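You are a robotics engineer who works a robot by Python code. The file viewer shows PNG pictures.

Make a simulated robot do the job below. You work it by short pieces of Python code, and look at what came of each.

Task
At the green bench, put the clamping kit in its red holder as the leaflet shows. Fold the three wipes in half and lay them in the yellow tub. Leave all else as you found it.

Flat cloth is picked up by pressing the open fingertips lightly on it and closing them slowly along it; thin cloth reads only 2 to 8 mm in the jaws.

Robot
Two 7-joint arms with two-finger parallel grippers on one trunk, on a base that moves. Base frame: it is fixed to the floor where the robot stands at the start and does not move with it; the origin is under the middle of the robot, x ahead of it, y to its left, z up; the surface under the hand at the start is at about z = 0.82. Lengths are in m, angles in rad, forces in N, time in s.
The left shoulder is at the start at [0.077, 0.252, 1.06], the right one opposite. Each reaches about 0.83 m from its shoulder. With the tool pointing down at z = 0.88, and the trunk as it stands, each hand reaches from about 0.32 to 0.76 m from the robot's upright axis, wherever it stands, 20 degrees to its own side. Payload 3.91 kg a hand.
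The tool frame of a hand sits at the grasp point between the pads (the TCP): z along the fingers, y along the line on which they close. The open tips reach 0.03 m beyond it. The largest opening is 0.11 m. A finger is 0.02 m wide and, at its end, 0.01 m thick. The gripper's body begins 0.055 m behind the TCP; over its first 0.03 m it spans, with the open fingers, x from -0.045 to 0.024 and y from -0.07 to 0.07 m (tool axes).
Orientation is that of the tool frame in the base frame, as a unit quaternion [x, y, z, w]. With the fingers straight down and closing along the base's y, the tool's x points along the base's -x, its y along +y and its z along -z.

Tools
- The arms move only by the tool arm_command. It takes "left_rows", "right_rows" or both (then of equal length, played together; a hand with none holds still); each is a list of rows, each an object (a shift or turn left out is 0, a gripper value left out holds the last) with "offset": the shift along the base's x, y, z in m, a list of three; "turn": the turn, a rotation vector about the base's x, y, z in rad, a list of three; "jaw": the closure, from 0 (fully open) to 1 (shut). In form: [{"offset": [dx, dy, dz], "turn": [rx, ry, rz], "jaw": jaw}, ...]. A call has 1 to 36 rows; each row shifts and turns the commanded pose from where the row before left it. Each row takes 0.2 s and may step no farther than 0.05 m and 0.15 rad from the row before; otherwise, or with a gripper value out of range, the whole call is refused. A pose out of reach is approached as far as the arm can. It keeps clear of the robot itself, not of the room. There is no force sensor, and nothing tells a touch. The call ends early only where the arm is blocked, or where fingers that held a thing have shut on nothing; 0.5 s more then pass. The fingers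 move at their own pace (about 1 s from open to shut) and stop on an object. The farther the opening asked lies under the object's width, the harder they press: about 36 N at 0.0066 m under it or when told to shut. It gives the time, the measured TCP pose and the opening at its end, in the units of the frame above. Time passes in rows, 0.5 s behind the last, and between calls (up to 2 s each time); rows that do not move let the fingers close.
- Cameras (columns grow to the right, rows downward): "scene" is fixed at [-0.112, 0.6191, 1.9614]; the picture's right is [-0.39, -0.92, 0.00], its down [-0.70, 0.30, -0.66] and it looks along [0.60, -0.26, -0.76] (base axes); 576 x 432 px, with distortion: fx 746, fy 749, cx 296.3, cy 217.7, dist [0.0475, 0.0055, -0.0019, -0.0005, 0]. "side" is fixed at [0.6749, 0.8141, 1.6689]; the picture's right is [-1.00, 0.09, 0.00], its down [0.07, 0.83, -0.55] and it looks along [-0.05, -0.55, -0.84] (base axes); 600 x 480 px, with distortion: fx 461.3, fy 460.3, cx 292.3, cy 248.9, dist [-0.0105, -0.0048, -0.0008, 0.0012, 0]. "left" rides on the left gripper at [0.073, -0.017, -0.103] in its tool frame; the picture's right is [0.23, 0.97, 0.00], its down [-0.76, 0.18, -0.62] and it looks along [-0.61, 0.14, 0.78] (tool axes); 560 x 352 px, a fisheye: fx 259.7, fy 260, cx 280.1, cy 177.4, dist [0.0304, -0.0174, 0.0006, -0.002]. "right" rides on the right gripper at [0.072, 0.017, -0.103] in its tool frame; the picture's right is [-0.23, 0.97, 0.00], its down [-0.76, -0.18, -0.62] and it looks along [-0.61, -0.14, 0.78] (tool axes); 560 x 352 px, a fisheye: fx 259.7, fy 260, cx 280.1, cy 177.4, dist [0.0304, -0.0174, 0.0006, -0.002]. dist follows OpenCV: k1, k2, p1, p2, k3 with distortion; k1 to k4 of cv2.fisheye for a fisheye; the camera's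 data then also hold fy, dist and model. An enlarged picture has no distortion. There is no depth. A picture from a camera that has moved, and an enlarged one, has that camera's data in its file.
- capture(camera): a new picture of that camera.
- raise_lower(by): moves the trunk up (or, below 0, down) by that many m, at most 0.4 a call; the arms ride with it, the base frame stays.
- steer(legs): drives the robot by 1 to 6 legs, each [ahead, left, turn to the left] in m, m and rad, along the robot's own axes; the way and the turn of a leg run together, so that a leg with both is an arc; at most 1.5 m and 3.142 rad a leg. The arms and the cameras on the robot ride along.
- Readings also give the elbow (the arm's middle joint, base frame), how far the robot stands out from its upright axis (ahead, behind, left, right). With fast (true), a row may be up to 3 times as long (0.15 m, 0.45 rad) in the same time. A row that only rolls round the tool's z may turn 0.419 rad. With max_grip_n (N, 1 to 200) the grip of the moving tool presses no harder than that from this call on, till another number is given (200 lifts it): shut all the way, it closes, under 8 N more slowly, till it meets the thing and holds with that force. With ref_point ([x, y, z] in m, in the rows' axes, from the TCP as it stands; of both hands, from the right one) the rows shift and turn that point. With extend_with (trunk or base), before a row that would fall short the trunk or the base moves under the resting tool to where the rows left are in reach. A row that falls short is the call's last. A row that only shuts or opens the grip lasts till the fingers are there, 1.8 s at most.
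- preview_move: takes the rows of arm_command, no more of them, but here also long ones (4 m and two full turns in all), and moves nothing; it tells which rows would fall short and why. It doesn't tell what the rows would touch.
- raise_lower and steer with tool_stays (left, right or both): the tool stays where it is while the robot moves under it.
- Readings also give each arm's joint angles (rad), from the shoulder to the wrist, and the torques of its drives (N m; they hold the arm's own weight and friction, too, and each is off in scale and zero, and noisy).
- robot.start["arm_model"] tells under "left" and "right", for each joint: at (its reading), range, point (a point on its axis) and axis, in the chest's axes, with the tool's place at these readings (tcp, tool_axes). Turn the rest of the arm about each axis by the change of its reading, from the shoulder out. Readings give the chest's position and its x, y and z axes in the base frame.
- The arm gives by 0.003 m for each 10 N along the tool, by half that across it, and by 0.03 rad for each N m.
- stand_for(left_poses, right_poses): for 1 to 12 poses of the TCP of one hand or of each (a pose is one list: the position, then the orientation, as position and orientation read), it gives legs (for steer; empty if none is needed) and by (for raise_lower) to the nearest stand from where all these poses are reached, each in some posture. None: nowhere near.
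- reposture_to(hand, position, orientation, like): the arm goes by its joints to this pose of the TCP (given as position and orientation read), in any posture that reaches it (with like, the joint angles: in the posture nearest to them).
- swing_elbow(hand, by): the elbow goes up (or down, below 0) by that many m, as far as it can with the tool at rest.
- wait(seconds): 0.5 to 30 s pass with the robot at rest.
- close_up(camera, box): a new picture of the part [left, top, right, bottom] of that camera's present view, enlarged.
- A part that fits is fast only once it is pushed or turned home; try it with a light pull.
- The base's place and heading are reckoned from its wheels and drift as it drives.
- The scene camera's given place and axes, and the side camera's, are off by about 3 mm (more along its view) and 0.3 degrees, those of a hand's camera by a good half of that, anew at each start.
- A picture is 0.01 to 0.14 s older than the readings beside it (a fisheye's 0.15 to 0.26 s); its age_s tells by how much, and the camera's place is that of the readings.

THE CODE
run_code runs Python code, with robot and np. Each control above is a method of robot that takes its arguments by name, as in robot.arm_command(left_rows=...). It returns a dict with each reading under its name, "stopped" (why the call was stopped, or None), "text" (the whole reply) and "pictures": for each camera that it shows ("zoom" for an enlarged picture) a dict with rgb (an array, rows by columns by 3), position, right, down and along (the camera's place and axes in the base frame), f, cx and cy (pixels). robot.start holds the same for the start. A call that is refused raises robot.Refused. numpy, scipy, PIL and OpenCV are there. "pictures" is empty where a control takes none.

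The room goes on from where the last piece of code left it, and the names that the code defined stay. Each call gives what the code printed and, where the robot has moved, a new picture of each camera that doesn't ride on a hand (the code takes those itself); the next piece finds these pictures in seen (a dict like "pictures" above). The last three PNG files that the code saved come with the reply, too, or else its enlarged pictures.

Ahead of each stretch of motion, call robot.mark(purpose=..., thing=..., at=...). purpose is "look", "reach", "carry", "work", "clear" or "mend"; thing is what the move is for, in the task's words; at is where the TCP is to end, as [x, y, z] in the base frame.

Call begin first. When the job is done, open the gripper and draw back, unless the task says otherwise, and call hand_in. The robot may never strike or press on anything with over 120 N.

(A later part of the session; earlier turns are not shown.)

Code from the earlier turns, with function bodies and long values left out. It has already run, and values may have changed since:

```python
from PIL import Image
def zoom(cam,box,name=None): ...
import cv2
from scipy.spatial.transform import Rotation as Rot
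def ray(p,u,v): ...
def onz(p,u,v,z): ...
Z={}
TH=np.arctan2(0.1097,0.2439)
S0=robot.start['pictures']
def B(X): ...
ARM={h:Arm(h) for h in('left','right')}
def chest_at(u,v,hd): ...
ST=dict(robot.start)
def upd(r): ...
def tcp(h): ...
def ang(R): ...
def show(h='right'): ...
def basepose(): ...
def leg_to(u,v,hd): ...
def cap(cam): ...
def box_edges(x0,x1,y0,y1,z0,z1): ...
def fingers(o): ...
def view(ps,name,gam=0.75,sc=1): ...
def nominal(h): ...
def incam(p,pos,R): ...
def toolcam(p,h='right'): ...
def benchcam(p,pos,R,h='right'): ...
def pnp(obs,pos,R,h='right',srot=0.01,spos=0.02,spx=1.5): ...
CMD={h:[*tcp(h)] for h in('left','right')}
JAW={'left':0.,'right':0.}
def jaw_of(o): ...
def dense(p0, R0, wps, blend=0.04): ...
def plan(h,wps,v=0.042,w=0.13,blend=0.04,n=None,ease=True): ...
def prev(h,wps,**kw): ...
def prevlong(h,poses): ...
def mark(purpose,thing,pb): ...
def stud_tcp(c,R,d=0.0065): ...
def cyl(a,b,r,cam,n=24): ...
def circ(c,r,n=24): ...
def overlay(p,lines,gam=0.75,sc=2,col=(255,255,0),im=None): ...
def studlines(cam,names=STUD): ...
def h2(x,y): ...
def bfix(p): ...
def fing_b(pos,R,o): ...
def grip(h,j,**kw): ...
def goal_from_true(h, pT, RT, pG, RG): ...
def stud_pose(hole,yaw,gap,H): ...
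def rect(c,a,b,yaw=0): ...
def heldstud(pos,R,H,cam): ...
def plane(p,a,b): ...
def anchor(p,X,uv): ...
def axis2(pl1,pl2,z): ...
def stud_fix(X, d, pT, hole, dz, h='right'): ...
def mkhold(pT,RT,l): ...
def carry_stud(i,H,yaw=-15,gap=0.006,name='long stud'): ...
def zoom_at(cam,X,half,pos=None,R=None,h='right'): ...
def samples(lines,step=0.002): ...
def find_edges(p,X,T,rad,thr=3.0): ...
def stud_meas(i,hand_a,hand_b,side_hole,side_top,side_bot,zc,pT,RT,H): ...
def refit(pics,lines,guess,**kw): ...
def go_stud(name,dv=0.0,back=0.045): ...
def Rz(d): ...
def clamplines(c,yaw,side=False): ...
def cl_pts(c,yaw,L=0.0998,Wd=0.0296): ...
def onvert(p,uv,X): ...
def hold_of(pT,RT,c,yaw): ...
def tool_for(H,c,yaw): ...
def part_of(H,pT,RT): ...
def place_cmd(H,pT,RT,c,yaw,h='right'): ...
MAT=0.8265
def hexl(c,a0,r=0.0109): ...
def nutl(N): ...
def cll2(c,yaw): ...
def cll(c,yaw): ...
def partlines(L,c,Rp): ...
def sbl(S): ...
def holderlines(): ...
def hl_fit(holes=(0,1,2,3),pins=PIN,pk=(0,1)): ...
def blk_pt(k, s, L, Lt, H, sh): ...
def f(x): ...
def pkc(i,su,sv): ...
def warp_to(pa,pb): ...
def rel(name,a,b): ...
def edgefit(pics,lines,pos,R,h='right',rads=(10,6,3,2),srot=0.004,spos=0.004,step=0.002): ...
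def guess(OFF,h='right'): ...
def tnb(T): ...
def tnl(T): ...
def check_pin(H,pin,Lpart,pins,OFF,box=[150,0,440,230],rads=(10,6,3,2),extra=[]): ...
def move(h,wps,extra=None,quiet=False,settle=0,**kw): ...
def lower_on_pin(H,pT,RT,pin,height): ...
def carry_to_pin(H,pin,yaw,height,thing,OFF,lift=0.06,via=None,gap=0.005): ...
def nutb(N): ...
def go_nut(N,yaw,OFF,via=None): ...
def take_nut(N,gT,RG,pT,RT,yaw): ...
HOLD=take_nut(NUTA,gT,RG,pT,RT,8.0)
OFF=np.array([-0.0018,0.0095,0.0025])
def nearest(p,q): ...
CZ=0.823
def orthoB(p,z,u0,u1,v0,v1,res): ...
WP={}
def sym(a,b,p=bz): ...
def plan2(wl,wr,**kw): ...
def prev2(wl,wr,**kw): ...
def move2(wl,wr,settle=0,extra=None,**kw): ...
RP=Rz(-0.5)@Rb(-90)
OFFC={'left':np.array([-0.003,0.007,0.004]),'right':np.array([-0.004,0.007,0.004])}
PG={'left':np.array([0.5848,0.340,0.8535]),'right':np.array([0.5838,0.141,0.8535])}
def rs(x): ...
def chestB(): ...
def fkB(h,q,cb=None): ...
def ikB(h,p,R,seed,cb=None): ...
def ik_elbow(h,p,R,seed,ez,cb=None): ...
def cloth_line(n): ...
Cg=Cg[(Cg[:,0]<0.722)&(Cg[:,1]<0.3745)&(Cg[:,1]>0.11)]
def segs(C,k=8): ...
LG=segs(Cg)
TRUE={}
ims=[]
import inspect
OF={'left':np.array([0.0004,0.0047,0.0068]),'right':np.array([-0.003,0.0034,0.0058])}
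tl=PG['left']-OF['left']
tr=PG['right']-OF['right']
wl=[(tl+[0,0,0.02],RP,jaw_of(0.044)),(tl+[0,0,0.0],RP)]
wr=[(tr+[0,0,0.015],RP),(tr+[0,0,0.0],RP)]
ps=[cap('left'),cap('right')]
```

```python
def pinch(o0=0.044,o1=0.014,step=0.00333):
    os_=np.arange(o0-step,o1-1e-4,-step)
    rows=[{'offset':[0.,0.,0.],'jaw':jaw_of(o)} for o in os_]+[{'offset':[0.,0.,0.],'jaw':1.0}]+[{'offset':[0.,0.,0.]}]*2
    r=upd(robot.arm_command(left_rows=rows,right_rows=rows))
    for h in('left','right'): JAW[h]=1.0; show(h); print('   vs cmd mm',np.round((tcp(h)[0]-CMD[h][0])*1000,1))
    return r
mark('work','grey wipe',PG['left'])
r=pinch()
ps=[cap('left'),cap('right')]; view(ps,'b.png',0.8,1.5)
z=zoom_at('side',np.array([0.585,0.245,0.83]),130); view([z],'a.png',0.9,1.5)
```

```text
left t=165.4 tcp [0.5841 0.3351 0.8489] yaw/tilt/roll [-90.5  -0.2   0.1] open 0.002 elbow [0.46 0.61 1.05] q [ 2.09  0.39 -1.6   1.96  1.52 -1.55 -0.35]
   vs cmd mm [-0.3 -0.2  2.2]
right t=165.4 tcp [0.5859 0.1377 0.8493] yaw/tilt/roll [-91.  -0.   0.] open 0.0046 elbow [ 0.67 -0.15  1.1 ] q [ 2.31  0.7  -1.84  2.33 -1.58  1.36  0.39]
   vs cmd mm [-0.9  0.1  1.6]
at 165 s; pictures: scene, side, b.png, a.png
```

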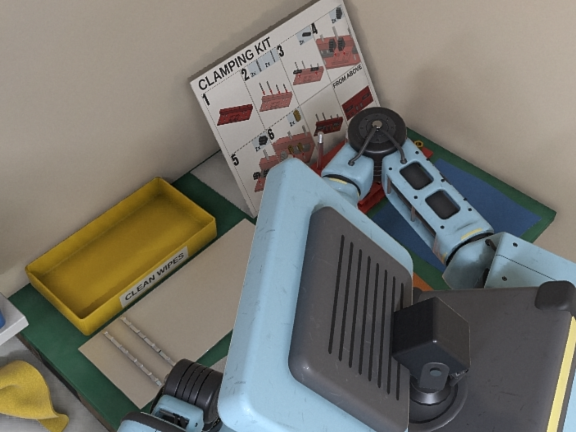

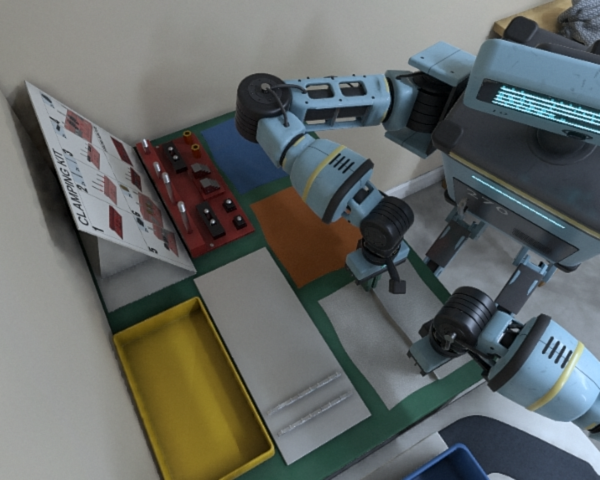

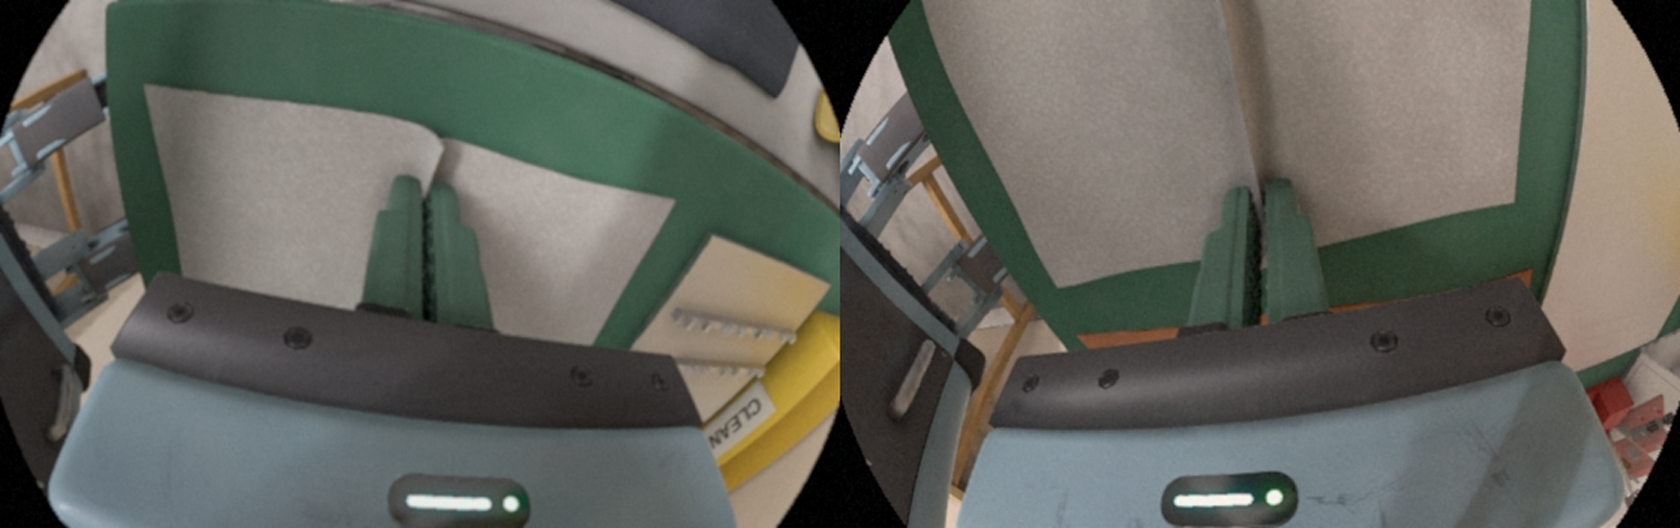

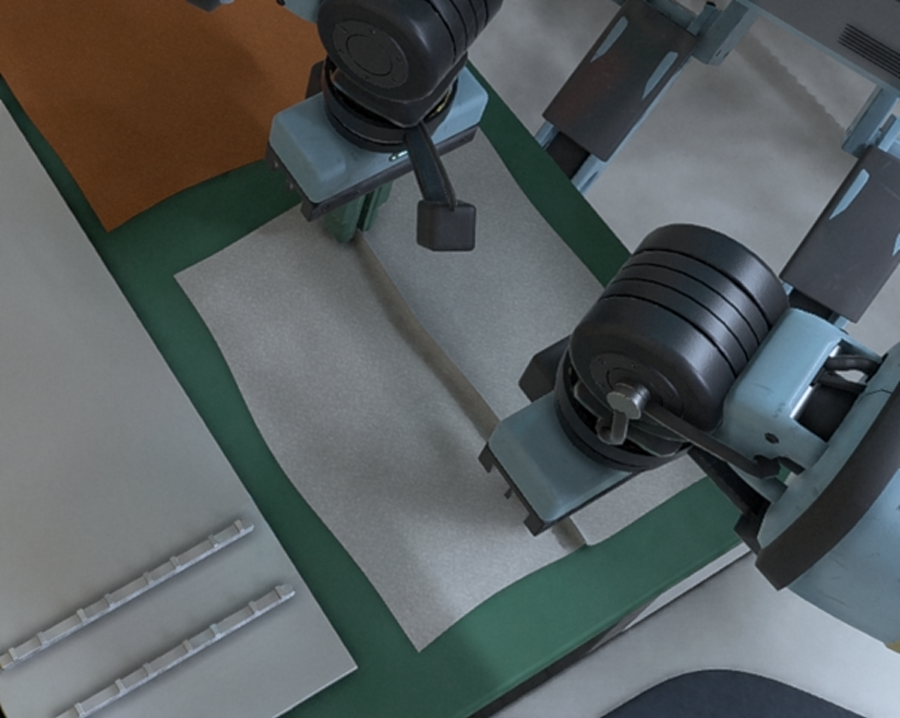

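```python
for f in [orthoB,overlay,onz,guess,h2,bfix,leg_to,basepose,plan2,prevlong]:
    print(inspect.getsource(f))
s=cap('side'); 
o=orthoB(bfix(s),0.824,0.42,0.76,0.08,0.42,0.0005)
print(type(o), getattr(o,'shape',None))
```

```text
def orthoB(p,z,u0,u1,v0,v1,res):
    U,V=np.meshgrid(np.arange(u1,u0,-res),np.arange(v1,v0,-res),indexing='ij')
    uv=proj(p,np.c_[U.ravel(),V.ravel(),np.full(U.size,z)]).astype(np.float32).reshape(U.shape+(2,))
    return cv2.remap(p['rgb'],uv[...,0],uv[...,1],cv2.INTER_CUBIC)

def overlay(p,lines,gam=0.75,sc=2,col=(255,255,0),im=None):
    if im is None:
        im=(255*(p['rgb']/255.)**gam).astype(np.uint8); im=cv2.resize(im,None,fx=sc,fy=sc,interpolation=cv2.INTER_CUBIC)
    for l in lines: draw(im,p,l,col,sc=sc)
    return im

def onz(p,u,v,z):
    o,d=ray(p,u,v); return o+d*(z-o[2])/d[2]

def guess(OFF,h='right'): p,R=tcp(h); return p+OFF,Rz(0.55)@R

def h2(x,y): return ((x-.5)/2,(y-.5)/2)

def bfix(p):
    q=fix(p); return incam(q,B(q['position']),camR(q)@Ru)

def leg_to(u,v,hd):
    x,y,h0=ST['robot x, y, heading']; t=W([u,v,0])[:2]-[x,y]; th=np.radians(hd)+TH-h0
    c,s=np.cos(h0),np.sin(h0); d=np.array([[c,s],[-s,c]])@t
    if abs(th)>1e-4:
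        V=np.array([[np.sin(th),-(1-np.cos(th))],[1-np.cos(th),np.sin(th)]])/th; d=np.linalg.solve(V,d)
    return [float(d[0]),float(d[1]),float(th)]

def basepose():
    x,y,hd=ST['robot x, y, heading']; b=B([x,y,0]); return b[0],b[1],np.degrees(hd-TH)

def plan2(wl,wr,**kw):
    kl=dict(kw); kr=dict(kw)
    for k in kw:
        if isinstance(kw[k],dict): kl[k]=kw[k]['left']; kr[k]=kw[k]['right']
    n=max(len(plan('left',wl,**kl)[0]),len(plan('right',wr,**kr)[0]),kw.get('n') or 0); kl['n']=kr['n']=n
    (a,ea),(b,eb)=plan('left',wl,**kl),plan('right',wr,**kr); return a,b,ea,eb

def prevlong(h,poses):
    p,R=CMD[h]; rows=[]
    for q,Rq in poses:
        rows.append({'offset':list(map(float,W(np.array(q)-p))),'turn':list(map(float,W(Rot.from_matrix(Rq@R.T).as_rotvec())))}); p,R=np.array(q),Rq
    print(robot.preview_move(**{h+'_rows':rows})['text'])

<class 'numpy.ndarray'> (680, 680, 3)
at 165 s; pictures: none, as the robot has not moved
```

```python
def ortho_grid(p,z,u0,u1,v0,v1,res,name,gam=0.8,marks=()):
    o=orthoB(p,z,u0,u1,v0,v1,res); o=np.ascontiguousarray((255*(o/255.)**gam).astype(np.uint8))
    for u in np.arange(np.ceil(u0/0.05)*0.05,u1,0.05):
        y=int(round((u1-u)/res)); cv2.line(o,(0,y),(12,y),(255,255,0),1); cv2.putText(o,'%.2f'%u,(14,y+4),0,0.4,(255,255,0),1)
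    for v in np.arange(np.ceil(v0/0.05)*0.05,v1,0.05):
        x=int(round((v1-v)/res)); cv2.line(o,(x,0),(x,12),(255,255,0),1); cv2.putText(o,'%.2f'%v,(x-14,24),0,0.4,(255,255,0),1)
    for m in marks: cv2.drawMarker(o,(int(round((v1-m[1])/res)),int(round((u1-m[0])/res))),(255,0,255),cv2.MARKER_CROSS,10,1)
    if name: Image.fromarray(o).save(name)
    return o
z=zoom_at('side',np.array([0.585,0.245,0.83]),130)
o1=ortho_grid(bfix(z),0.824,0.42,0.76,0.08,0.42,0.0005,None,marks=[PG['left'],PG['right']])
pl=cap('left'); pos,R=guess(OF['left'],'left')
o2=ortho_grid(benchcam(pl,pos,R,'left'),0.824,0.42,0.76,0.08,0.42,0.0005,None,marks=[PG['left'],PG['right']])
pr=cap('right'); pos,R=guess(OF['right'],'right')
o3=ortho_grid(benchcam(pr,pos,R,'right'),0.824,0.42,0.76,0.08,0.42,0.0005,None,marks=[PG['left'],PG['right']])
Image.fromarray(np.hstack([o1,o2,o3])).save('a.png')
```

```text
at 165 s; pictures: none, as the robot has not moved
```

View a.png

```text
The path a.png is not an absolute path, it should start with `/`. Maybe you meant /a.png?
```

```python
import os; print(os.getcwd()); Image.fromarray(np.hstack([o1,o2,o3])).save('c.png')
```

```text
/workdir/runs/start0
at 165 s; pictures: none, as the robot has not moved
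```

View /workdir/runs/start0/c.png

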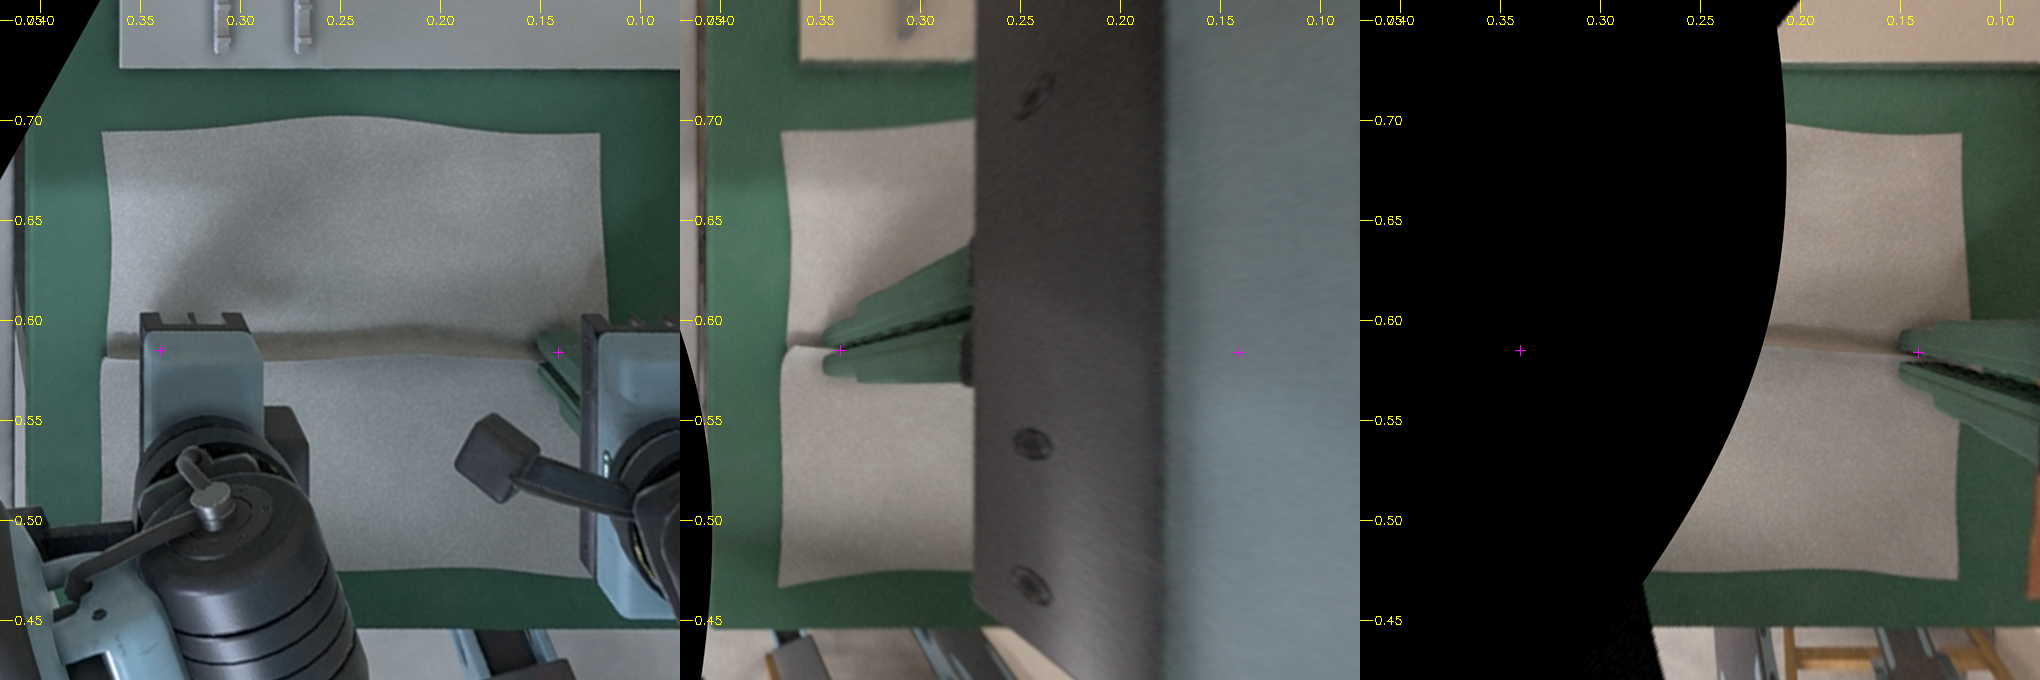

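```python
print(ST['chest position'],B(ST['chest position']),ST['chest axes'],ST['stands out'],ST['trunk travel left (down, up)'],basepose())
```

```text
[0.1582, 0.2602, 1.0719] [0.251  0.1724 1.0719] [[0.6165, 0.5786, -0.534], [-0.6845, 0.729, -0.0003], [0.3891, 0.3657, 0.8455]] [0.49, 0.31, 0.41, 0.51] [-0.323, 0.191] (np.float64(0.1965362269548847), np.float64(0.15173500418274635), np.float64(18.984017896646808))
at 165 s; pictures: none, as the robot has not moved
```

```python
def RT(t,yaw=0.): # fingers tilted forward (+u) by t degrees
    return Rz(yaw)@Rot.from_euler('y',-t,degrees=True).as_matrix()@RP
print(RT(30)[:,2])
def tip2tcp(u,v,z,t): return np.array([u,v,z])-0.03*RT(t)[:,2]
path=[(0.95,1.01,25),(1.045,0.975,38),(1.05,0.935,38),(1.015,0.89,32),(0.975,0.858,24),(0.948,0.84,15)]
for stand in [(0.32,0.02,14),(0.32,0.04,14),(0.32,0.06,10),(0.32,0.08,8),(0.32,0.12,4),(0.32,0.16,0),(0.32,0.02,19)]:
    cb=chest_at(*stand); print('stand',stand)
    for h,v in(('left',0.268),('right',0.069)):
        q=np.array(ST[h+'_joint angles']); out=[]
        for u,z,t in path:
            res=ikB(h,tip2tcp(u,v,z,t),RT(t),q,cb)
            q=res[0]; pp,RR,pts=fkB(h,q,cb); e=np.linalg.norm(pp-tip2tcp(u,v,z,t))
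            out.append('%.0fmm el(%.2f %.2f %.2f) q4 %.2f q6 %.2f'%(e*1000,*pts[3],q[3],q[5]))
        print('  ',h,' | '.join([out[i] for i in (0,2,5)]))
print(ARM['left'].rg,ARM['right'].rg)
```

```text
[ 0.5    0.    -0.866]
stand (0.32, 0.02, 14)
   left 0mm el(0.62 0.45 1.13) q4 1.31 q6 -1.49 | 0mm el(0.64 0.41 1.08) q4 1.06 q6 -1.12 | 0mm el(0.63 0.44 1.05) q4 1.23 q6 -1.37
   right 0mm el(0.76 -0.22 1.19) q4 1.50 q6 1.51 | 0mm el(0.78 -0.21 1.14) q4 1.35 q6 1.25 | 0mm el(0.79 -0.22 1.10) q4 1.47 q6 1.34
stand (0.32, 0.04, 14)
   left 0mm el(0.62 0.45 1.13) q4 1.31 q6 -1.49 | 0mm el(0.65 0.42 1.08) q4 1.05 q6 -1.12 | 0mm el(0.64 0.44 1.05) q4 1.23 q6 -1.37
   right 0mm el(0.76 -0.22 1.19) q4 1.56 q6 1.51 | 0mm el(0.78 -0.21 1.14) q4 1.41 q6 1.25 | 0mm el(0.79 -0.22 1.10) q4 1.53 q6 1.33
stand (0.32, 0.06, 10)
   left 0mm el(0.64 0.47 1.13) q4 1.40 q6 -1.51 | 0mm el(0.66 0.44 1.08) q4 1.17 q6 -1.16 | 0mm el(0.65 0.47 1.05) q4 1.33 q6 -1.39
   right 0mm el(0.75 -0.22 1.19) q4 1.52 q6 1.49 | 0mm el(0.76 -0.20 1.14) q4 1.36 q6 1.22 | 0mm el(0.77 -0.21 1.10) q4 1.48 q6 1.32
stand (0.32, 0.08, 8)
   left 0mm el(0.65 0.49 1.13) q4 1.43 q6 -1.53 | 0mm el(0.67 0.46 1.08) q4 1.22 q6 -1.18 | 0mm el(0.67 0.48 1.05) q4 1.37 q6 -1.40
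   right 0mm el(0.74 -0.21 1.18) q4 1.52 q6 1.48 | 0mm el(0.76 -0.19 1.14) q4 1.36 q6 1.21 | 0mm el(0.76 -0.21 1.10) q4 1.48 q6 1.32
stand (0.32, 0.12, 4)
   left 0mm el(0.68 0.51 1.14) q4 1.49 q6 -1.55 | 0mm el(0.69 0.48 1.09) q4 1.29 q6 -1.22 | 0mm el(0.69 0.50 1.06) q4 1.43 q6 -1.41
   right 0mm el(0.72 -0.20 1.18) q4 1.52 q6 1.46 | 0mm el(0.74 -0.18 1.13) q4 1.34 q6 1.17 | 0mm el(0.74 -0.20 1.10) q4 1.47 q6 1.30
stand (0.32, 0.16, 0)
   left 0mm el(0.70 0.53 1.14) q4 1.53 q6 -1.58 | 0mm el(0.72 0.50 1.09) q4 1.34 q6 -1.26 | 0mm el(0.71 0.52 1.06) q4 1.47 q6 -1.43
   right 0mm el(0.69 -0.19 1.18) q4 1.50 q6 1.44 | 0mm el(0.72 -0.17 1.13) q4 1.31 q6 1.14 | 0mm el(0.72 -0.18 1.10) q4 1.45 q6 1.29
stand (0.32, 0.02, 19)
   left 0mm el(0.60 0.43 1.13) q4 1.17 q6 -1.46 | 0mm el(0.63 0.38 1.08) q4 0.87 q6 -1.08 | 0mm el(0.62 0.41 1.05) q4 1.08 q6 -1.36
   right 0mm el(0.78 -0.23 1.19) q4 1.61 q6 1.54 | 0mm el(0.80 -0.22 1.14) q4 1.48 q6 1.29 | 0mm el(0.80 -0.22 1.10) q4 1.59 q6 1.35
[[-1.1519  2.9671]
 [-0.4014  2.5656]
 [-2.5656  2.5656]
 [ 0.0349  2.5133]
 [-2.8623  2.8623]
 [-2.0071  2.0071]
 [-3.002   3.002 ]] [[-1.1519  2.9671]
 [-0.4014  2.5656]
 [-2.5656  2.5656]
 [ 0.0349  2.5133]
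 [-2.8623  2.8623]
 [-2.0071  2.0071]
 [-3.002   3.002 ]]
at 165 s; pictures: none, as the robot has not moved
```

```python
print(S0.keys())
view([S0['scene']],'d1.png',0.6,2); view([S0['side']],'d2.png',0.6,2); view([S0['left'],S0['right']],'d3.png',0.6,1.6)
print(robot.start['text'][:1500])
```

```text
dict_keys(['scene', 'right', 'left', 'side'])
t: 0.0
left_position: [0.3711, 0.4807, 1.0526]
left_orientation: [0.0, 1.0, -0.004, -0.002]
left_opening: 0.1099
left_joint angles: [0.798, 1.976, 0.033, 1.923, 2.047, -1.682, 0.34]
left_joint torques: [4.68, 12.47, 5.47, -2.7, 0.08, 0.05, -0.1]
left_elbow: [0.076, 0.558, 1.1951]
right_position: [0.5006, -0.0003, 1.0558]
right_orientation: [0.004, 1.0, 0.001, 0.0]
right_opening: 0.1099
right_joint angles: [2.553, 0.176, -1.578, 1.412, -1.171, 1.696, -1.873]
right_joint torques: [17.62, 2.07, 7.81, -1.98, -0.01, -0.12, -0.05]
right_elbow: [0.382, -0.2811, 1.1951]
trunk travel left (down, up): [-0.323, 0.192]
robot x, y, heading: [-0.0017, 0.0002, -0.005]
stands out: [0.54, 0.31, 0.63, 0.34]
chest position: [0.0604, 0.0001, 1.0705]
chest axes: [[0.8444, 0.0, -0.5357], [0.0, 1.0, 0.0], [0.5357, 0.0, 0.8444]]
at 165 s; pictures: d1.png, d2.png, d3.png
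```

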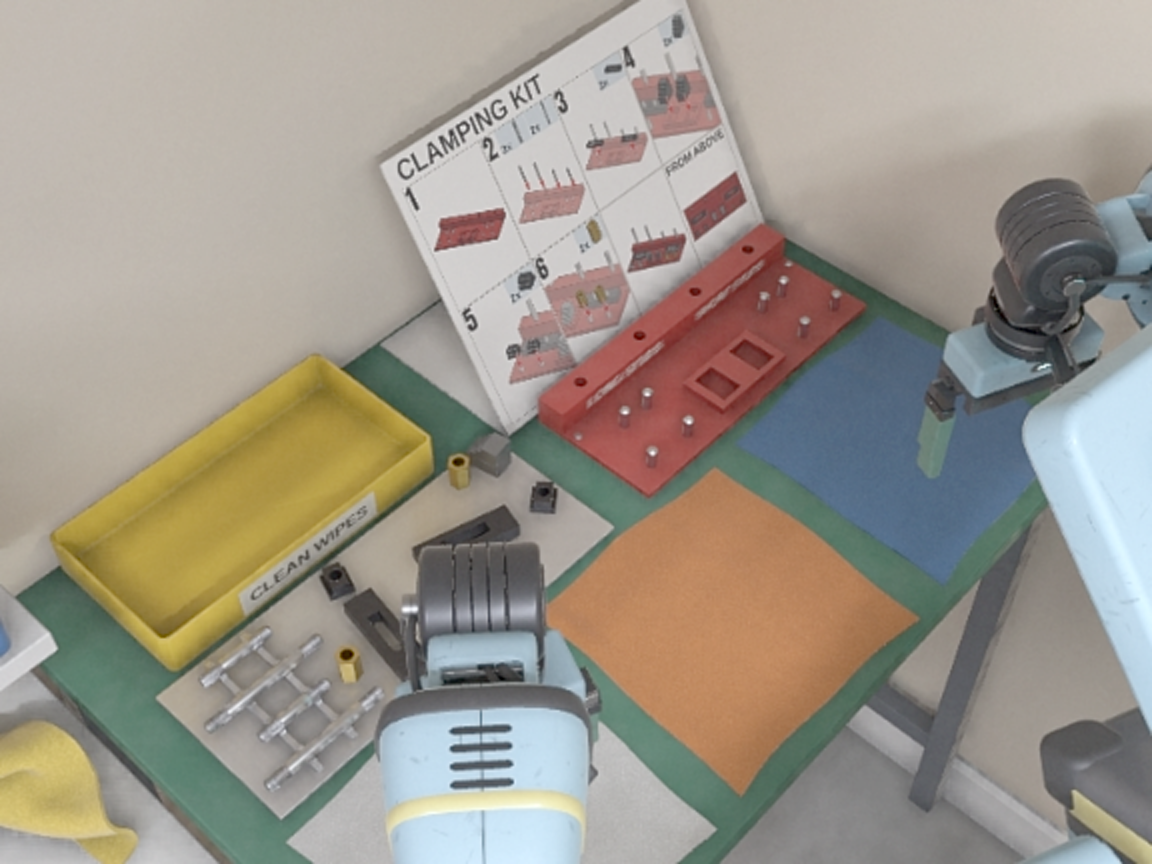

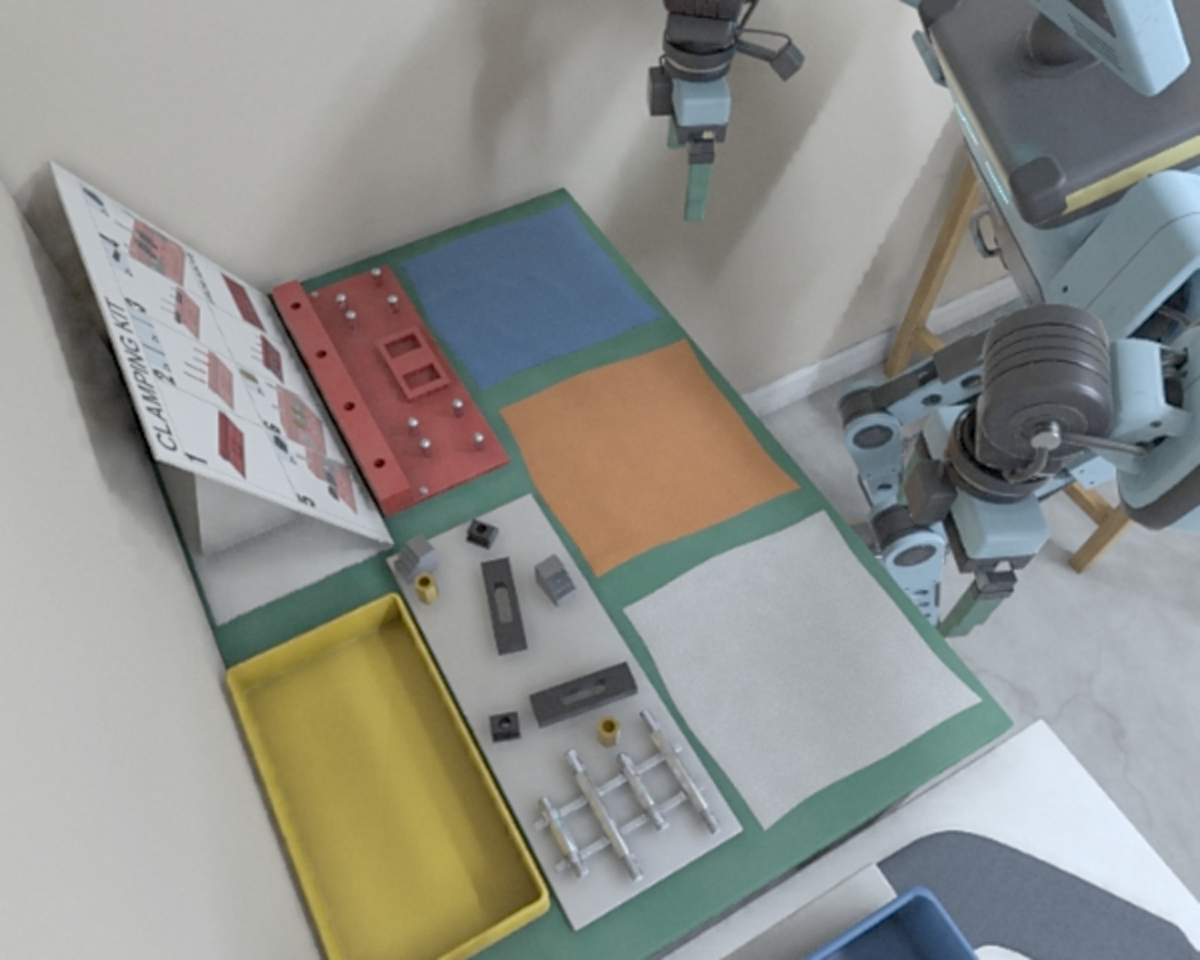

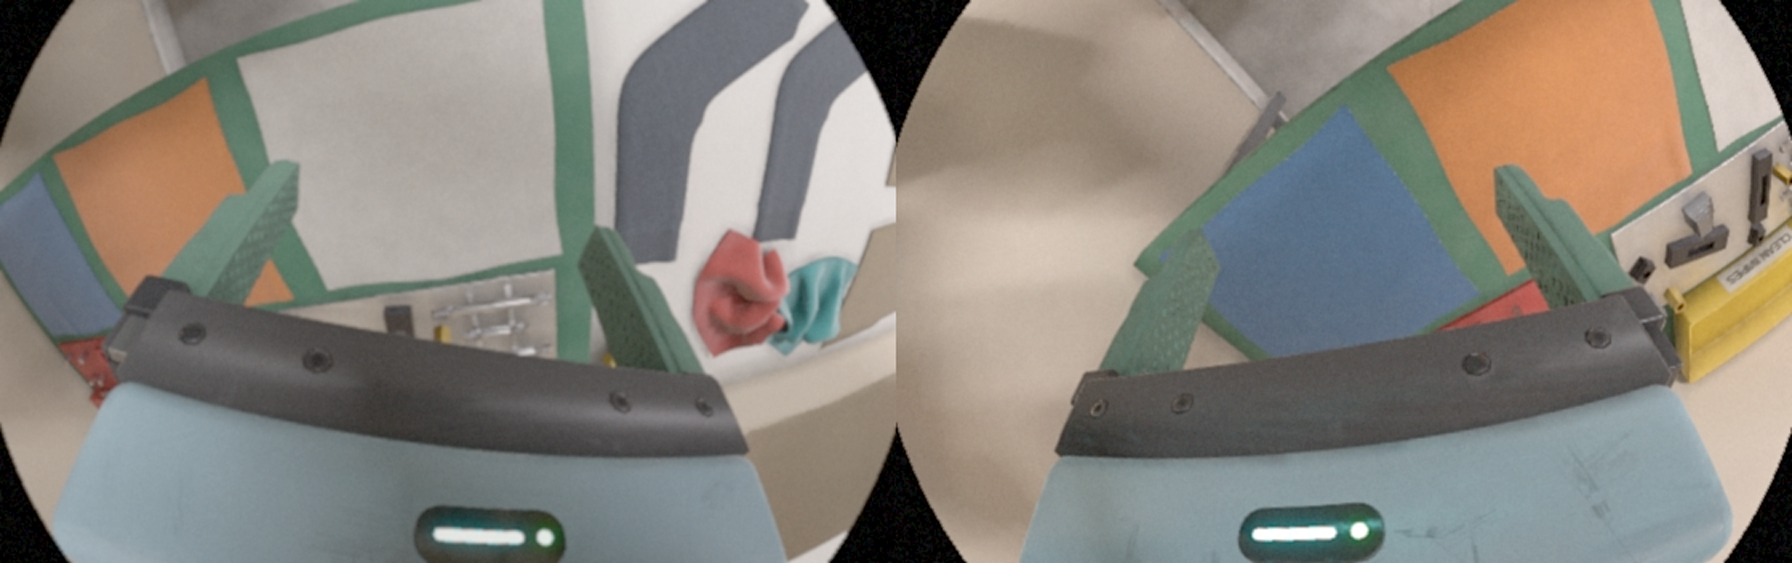

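```python
def ring(a0,a1,w,z,base=(0,0,-np.degrees(TH))):
    P=np.array([[a1,w,z],[a1,-w,z],[a0,-w,z],[a0,w,z],[a1,w,z]]); P=np.vstack([np.linspace(P[i],P[i+1],20) for i in range(4)])
    return P@Rz(base[2]).T+[base[0],base[1],0]
p=bfix(S0['side']); im=overlay(p,[ring(-0.3,0.3,0.3,0.15)],gam=0.6); im=overlay(p,[ring(-0.2,0.2,0.2,0.15)],im=im,col=(255,0,255))
Image.fromarray(im).save('e1.png')
p=bfix(S0['scene']); im=overlay(p,[ring(-0.3,0.3,0.3,0.15)],gam=0.6); im=overlay(p,[ring(-0.2,0.2,0.2,0.15)],im=im,col=(255,0,255))
Image.fromarray(im).save('e2.png')
print('right leg foot',onz(p,*h2(922,805),0.0))
ps=bfix(S0['side'])
for px in[(870,435),(910,555)]: print([np.round(Rz(np.degrees(TH))@onz(ps,*h2(*px),z),3) for z in(0.35,0.45,0.55)])
```

```text
right leg foot [ 0.4871 -0.4542  0.    ]
[array([ 0.074, -0.14 ,  0.35 ]), array([ 0.119, -0.067,  0.45 ]), array([0.165, 0.005, 0.55 ])]
[array([0.071, 0.109, 0.35 ]), array([0.117, 0.163, 0.45 ]), array([0.163, 0.217, 0.55 ])]
at 165 s; pictures: e1.png, e2.png
```

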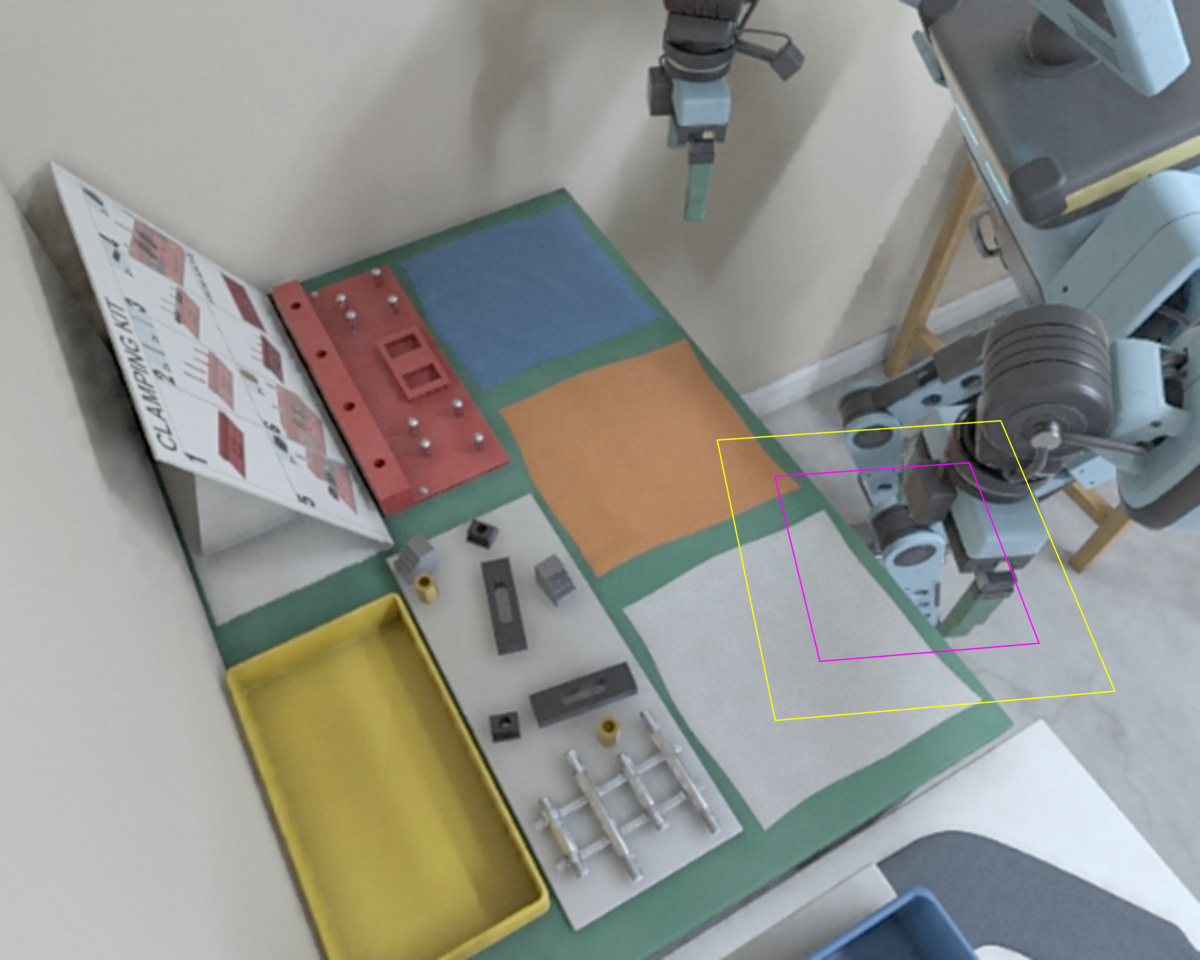

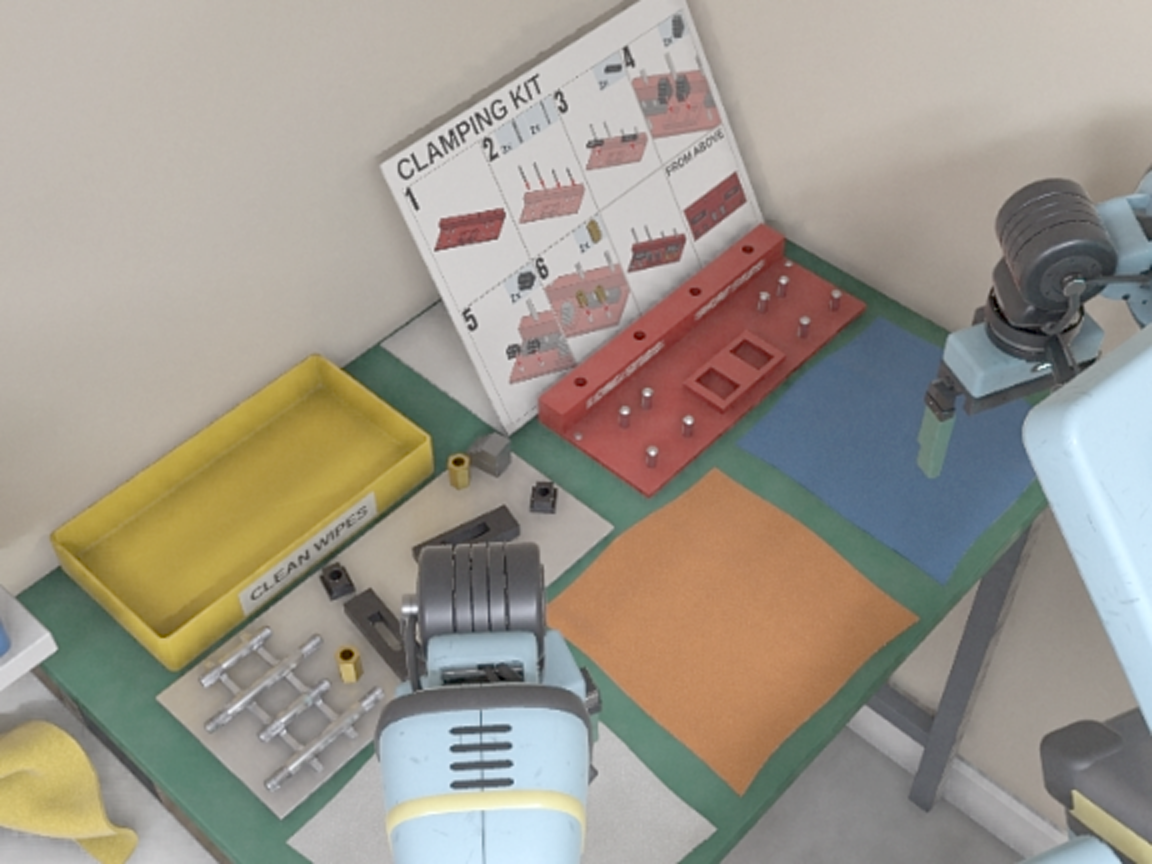

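```python
up={h:np.array([CMD[h][0][0],CMD[h][0][1],1.032-OF[h][2]]) for h in OF}
mark('work','grey wipe',up['left']+OF['left'])
wl=[(up['left'],RP)]; wr=[(up['right'],RP)]
if prev2(wl,wr,v=0.022):
    move2(wl,wr,v=0.022,settle=1)
ps=[cap('left'),cap('right')]; view(ps,'f1.png',0.8,1.5)
z=zoom_at('side',np.array([0.585,0.245,0.95]),150); view([z],'f2.png',0.9,1.5)
```

```text
11 rows: every row is in reach
left t=168.2 tcp [0.5842 0.335  1.0254] yaw/tilt/roll [-90.4  -0.1  -0.1] open 0.002 elbow [0.44 0.6  1.16] q [ 2.42  0.37 -1.42  1.84  1.9  -1.74 -0.39]
   vs cmd mm [-0.2 -0.3  0.2]
right t=168.2 tcp [0.5865 0.1374 1.025 ] yaw/tilt/roll [-90.5  -0.1  -0.1] open 0.002 elbow [ 0.64 -0.17  1.19] q [ 2.63  0.71 -1.57  2.2  -1.08  1.61  0.27]
   vs cmd mm [-0.3 -0.2 -1.2]
at 169 s; pictures: scene, side, f1.png, f2.png
```

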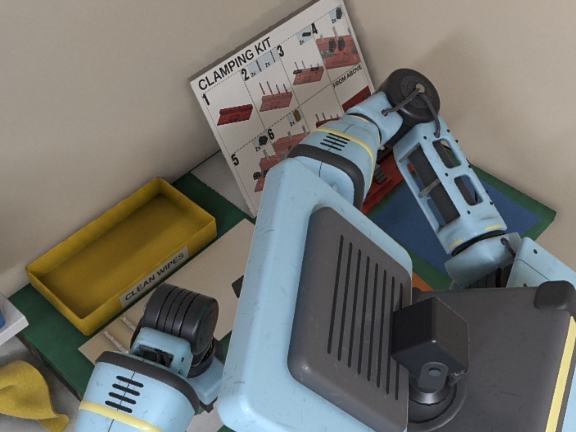

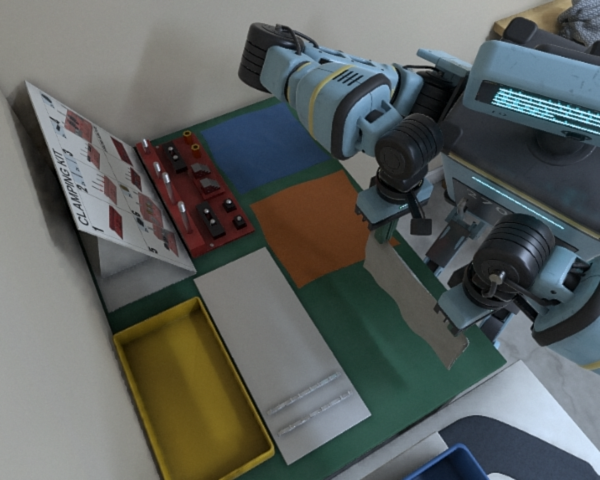

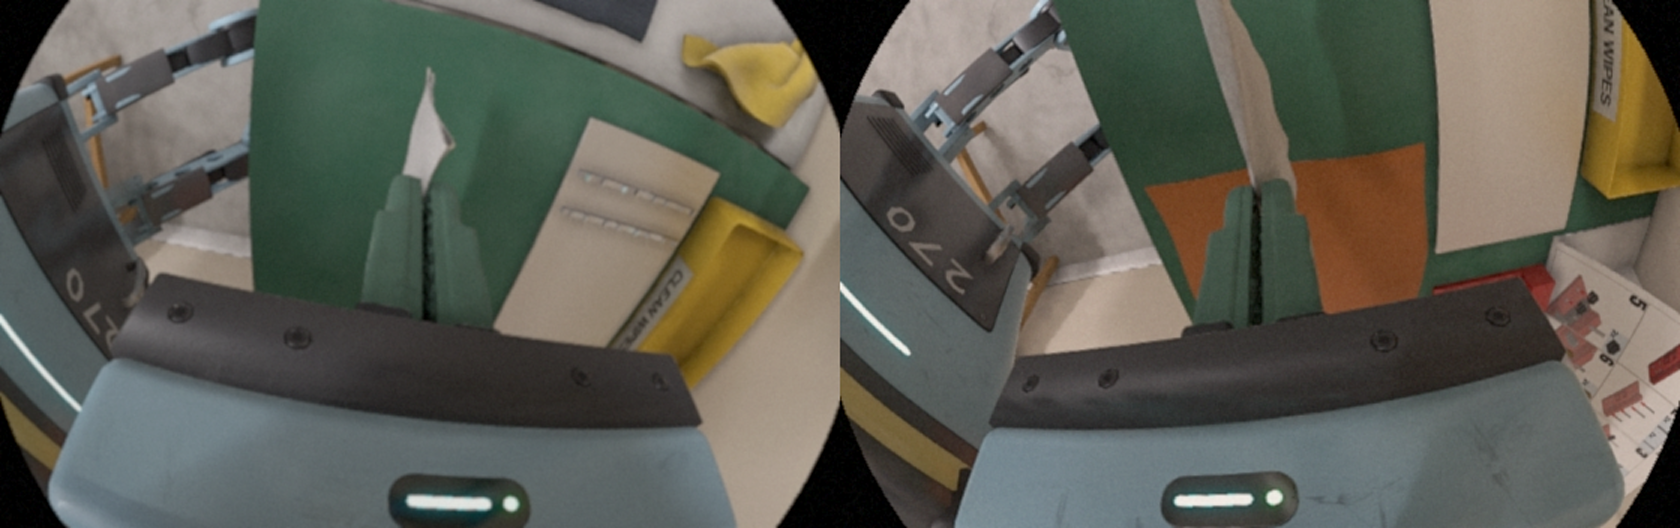

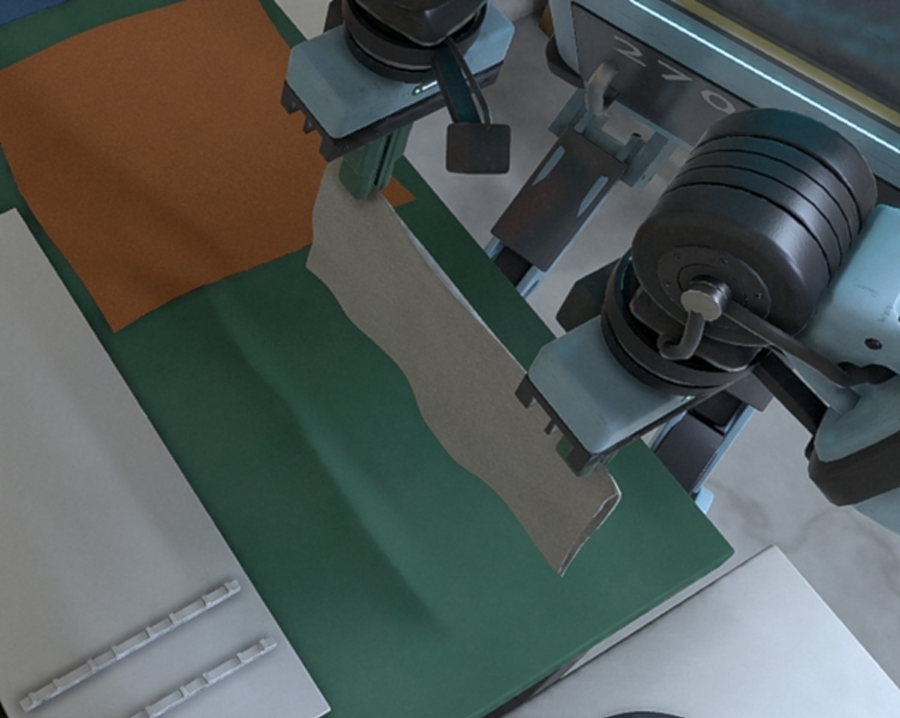

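```python
def h15(x,y): return ((x+.5)/1.5-.5,(y+.5)/1.5-.5)
zb=bfix(z); pos,R=guess(OF['left'],'left'); lb=benchcam(ps[0],pos,R,'left')
def onu(p,x,y,u):
    o,d=ray(p,x,y); return o+d*(u-o[0])/d[0]
def tri2(a,pa,b,pb):
    o1,d1=ray(a,*pa);o2,d2=ray(b,*pb); A=np.c_[d1,-d2]; t=np.linalg.lstsq(A,o2-o1,rcond=None)[0]; x1=o1+d1*t[0];x2=o2+d2*t[1]; return (x1+x2)/2,np.linalg.norm(x1-x2)
print('hem left',tri2(zb,h15(561,574),lb,h15(429,68)))
print('fold left',tri2(zb,h15(619,495),lb,h15(454,146)))
print('hem right',onu(zb,*h15(307,265),0.585))
```

```text
hem left (array([0.582 , 0.3712, 0.8866]), np.float64(0.0012913460645041426))
fold left (array([0.589 , 0.3685, 1.0124]), np.float64(9.032135767854083e-05))
hem right [0.585  0.1156 0.8686]
at 169 s; pictures: none, as the robot has not moved
```

```python
def drive(u,v,hd):
    r=upd(robot.steer(legs=[leg_to(u,v,hd)]))
    for h in('left','right'): CMD[h]=[*tcp(h)]; show(h)
    print('base',np.round(basepose(),4)); 
    if r.get('stopped') or 'bump' in r['text']: print(r['text'])
    return r
print(leg_to(0.31,0.04,14))
mark('carry','grey wipe',[0.948,0.268,0.87])
r=drive(0.31,0.04,14)
print(r['text'][:300])
ps=[cap('left'),cap('right')]; view(ps,'g1.png',0.8,1.5)
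```

```text
[0.07702476399883824, -0.13932713298893565, -0.08698752227480921]
left t=171.1 tcp [0.7105 0.188  1.0258] yaw/tilt/roll [-95.6  -0.1  -0.1] open 0.002 elbow [0.6  0.47 1.16] q [ 2.42  0.37 -1.42  1.84  1.9  -1.74 -0.39]
right t=171.1 tcp [ 0.6945 -0.0092  1.0252] yaw/tilt/roll [-95.7  -0.1  -0.1] open 0.002 elbow [ 0.72 -0.32  1.19] q [ 2.62  0.71 -1.57  2.2  -1.08  1.61  0.27]
base [ 0.3085  0.04   13.8847]
t: 171.1
left_position: [0.5709, 0.4629, 1.0258]
left_orientation: [0.583, 0.812, 0.0, -0.001]
left_opening: 0.002
left_joint angles: [2.424, 0.372, -1.424, 1.843, 1.902, -1.737, -0.389]
left_joint torques: [13.38, 0.36, 6.54, -1.09, -0.08, -0.07, -0.07]
left_elbow: [0.3531, 0.671, 1.156]
right_posi
at 172 s; pictures: scene, side, g1.png
```

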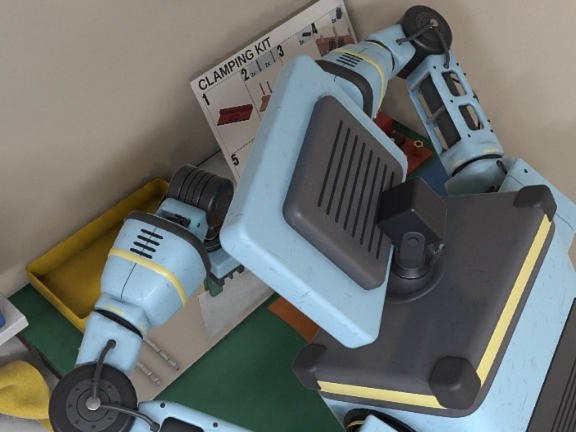

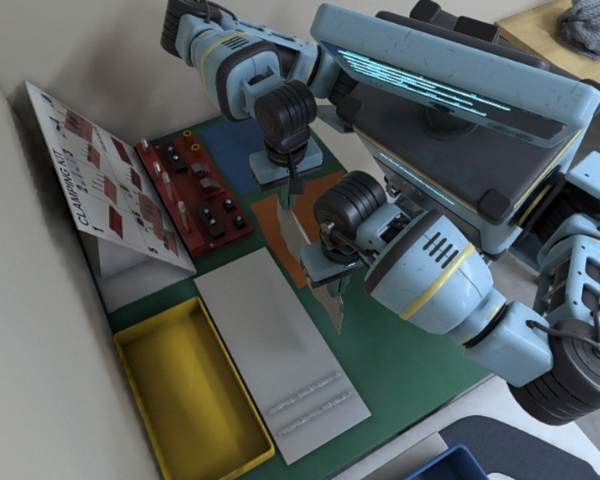

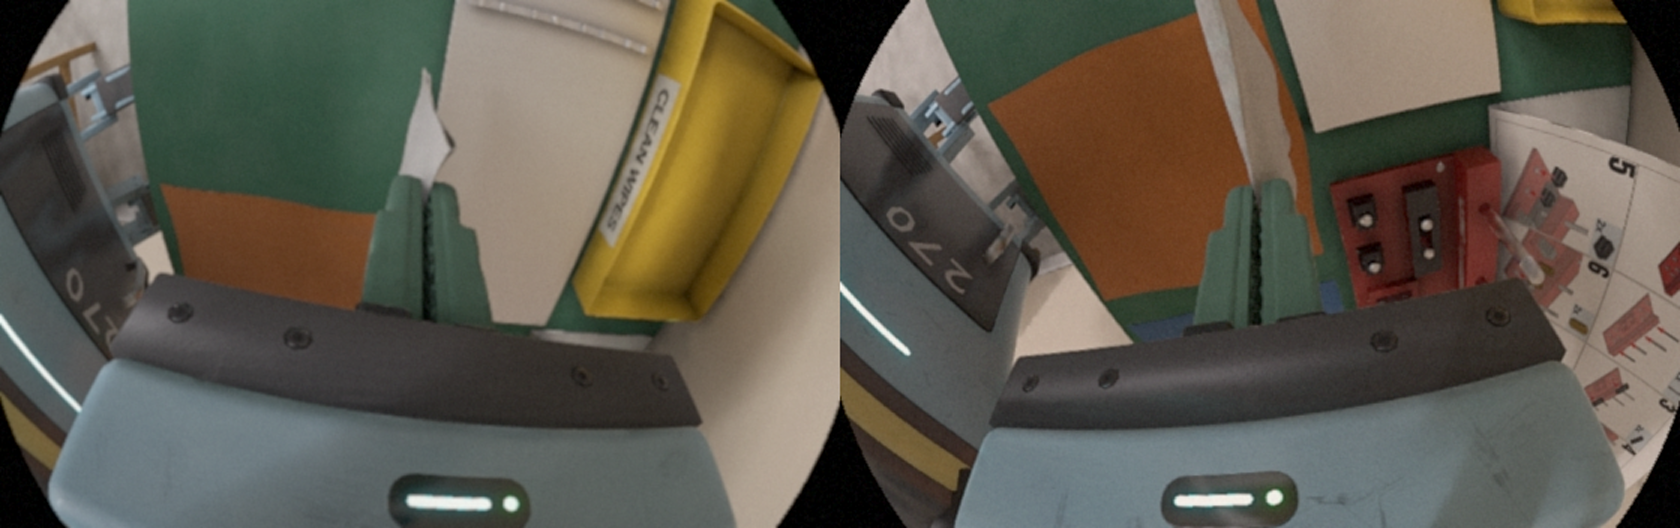

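```python
print(type(MAT), np.round(np.array(MAT),4) if not isinstance(MAT,dict) else MAT)
print(type(HOLD), len(HOLD))
zt=zoom_at('side',np.array([0.99,0.175,0.85]),130)
o=ortho_grid(bfix(zt),0.872,0.87,1.11,-0.02,0.37,0.0004,None)
o2=ortho_grid(bfix(S0['scene']),0.872,0.87,1.11,-0.02,0.37,0.0004,None)
Image.fromarray(np.vstack([o,o2])).save('h1.png')
```

```text
<class 'float'> 0.8265
<class 'dict'> 2
at 172 s; pictures: h1.png
```

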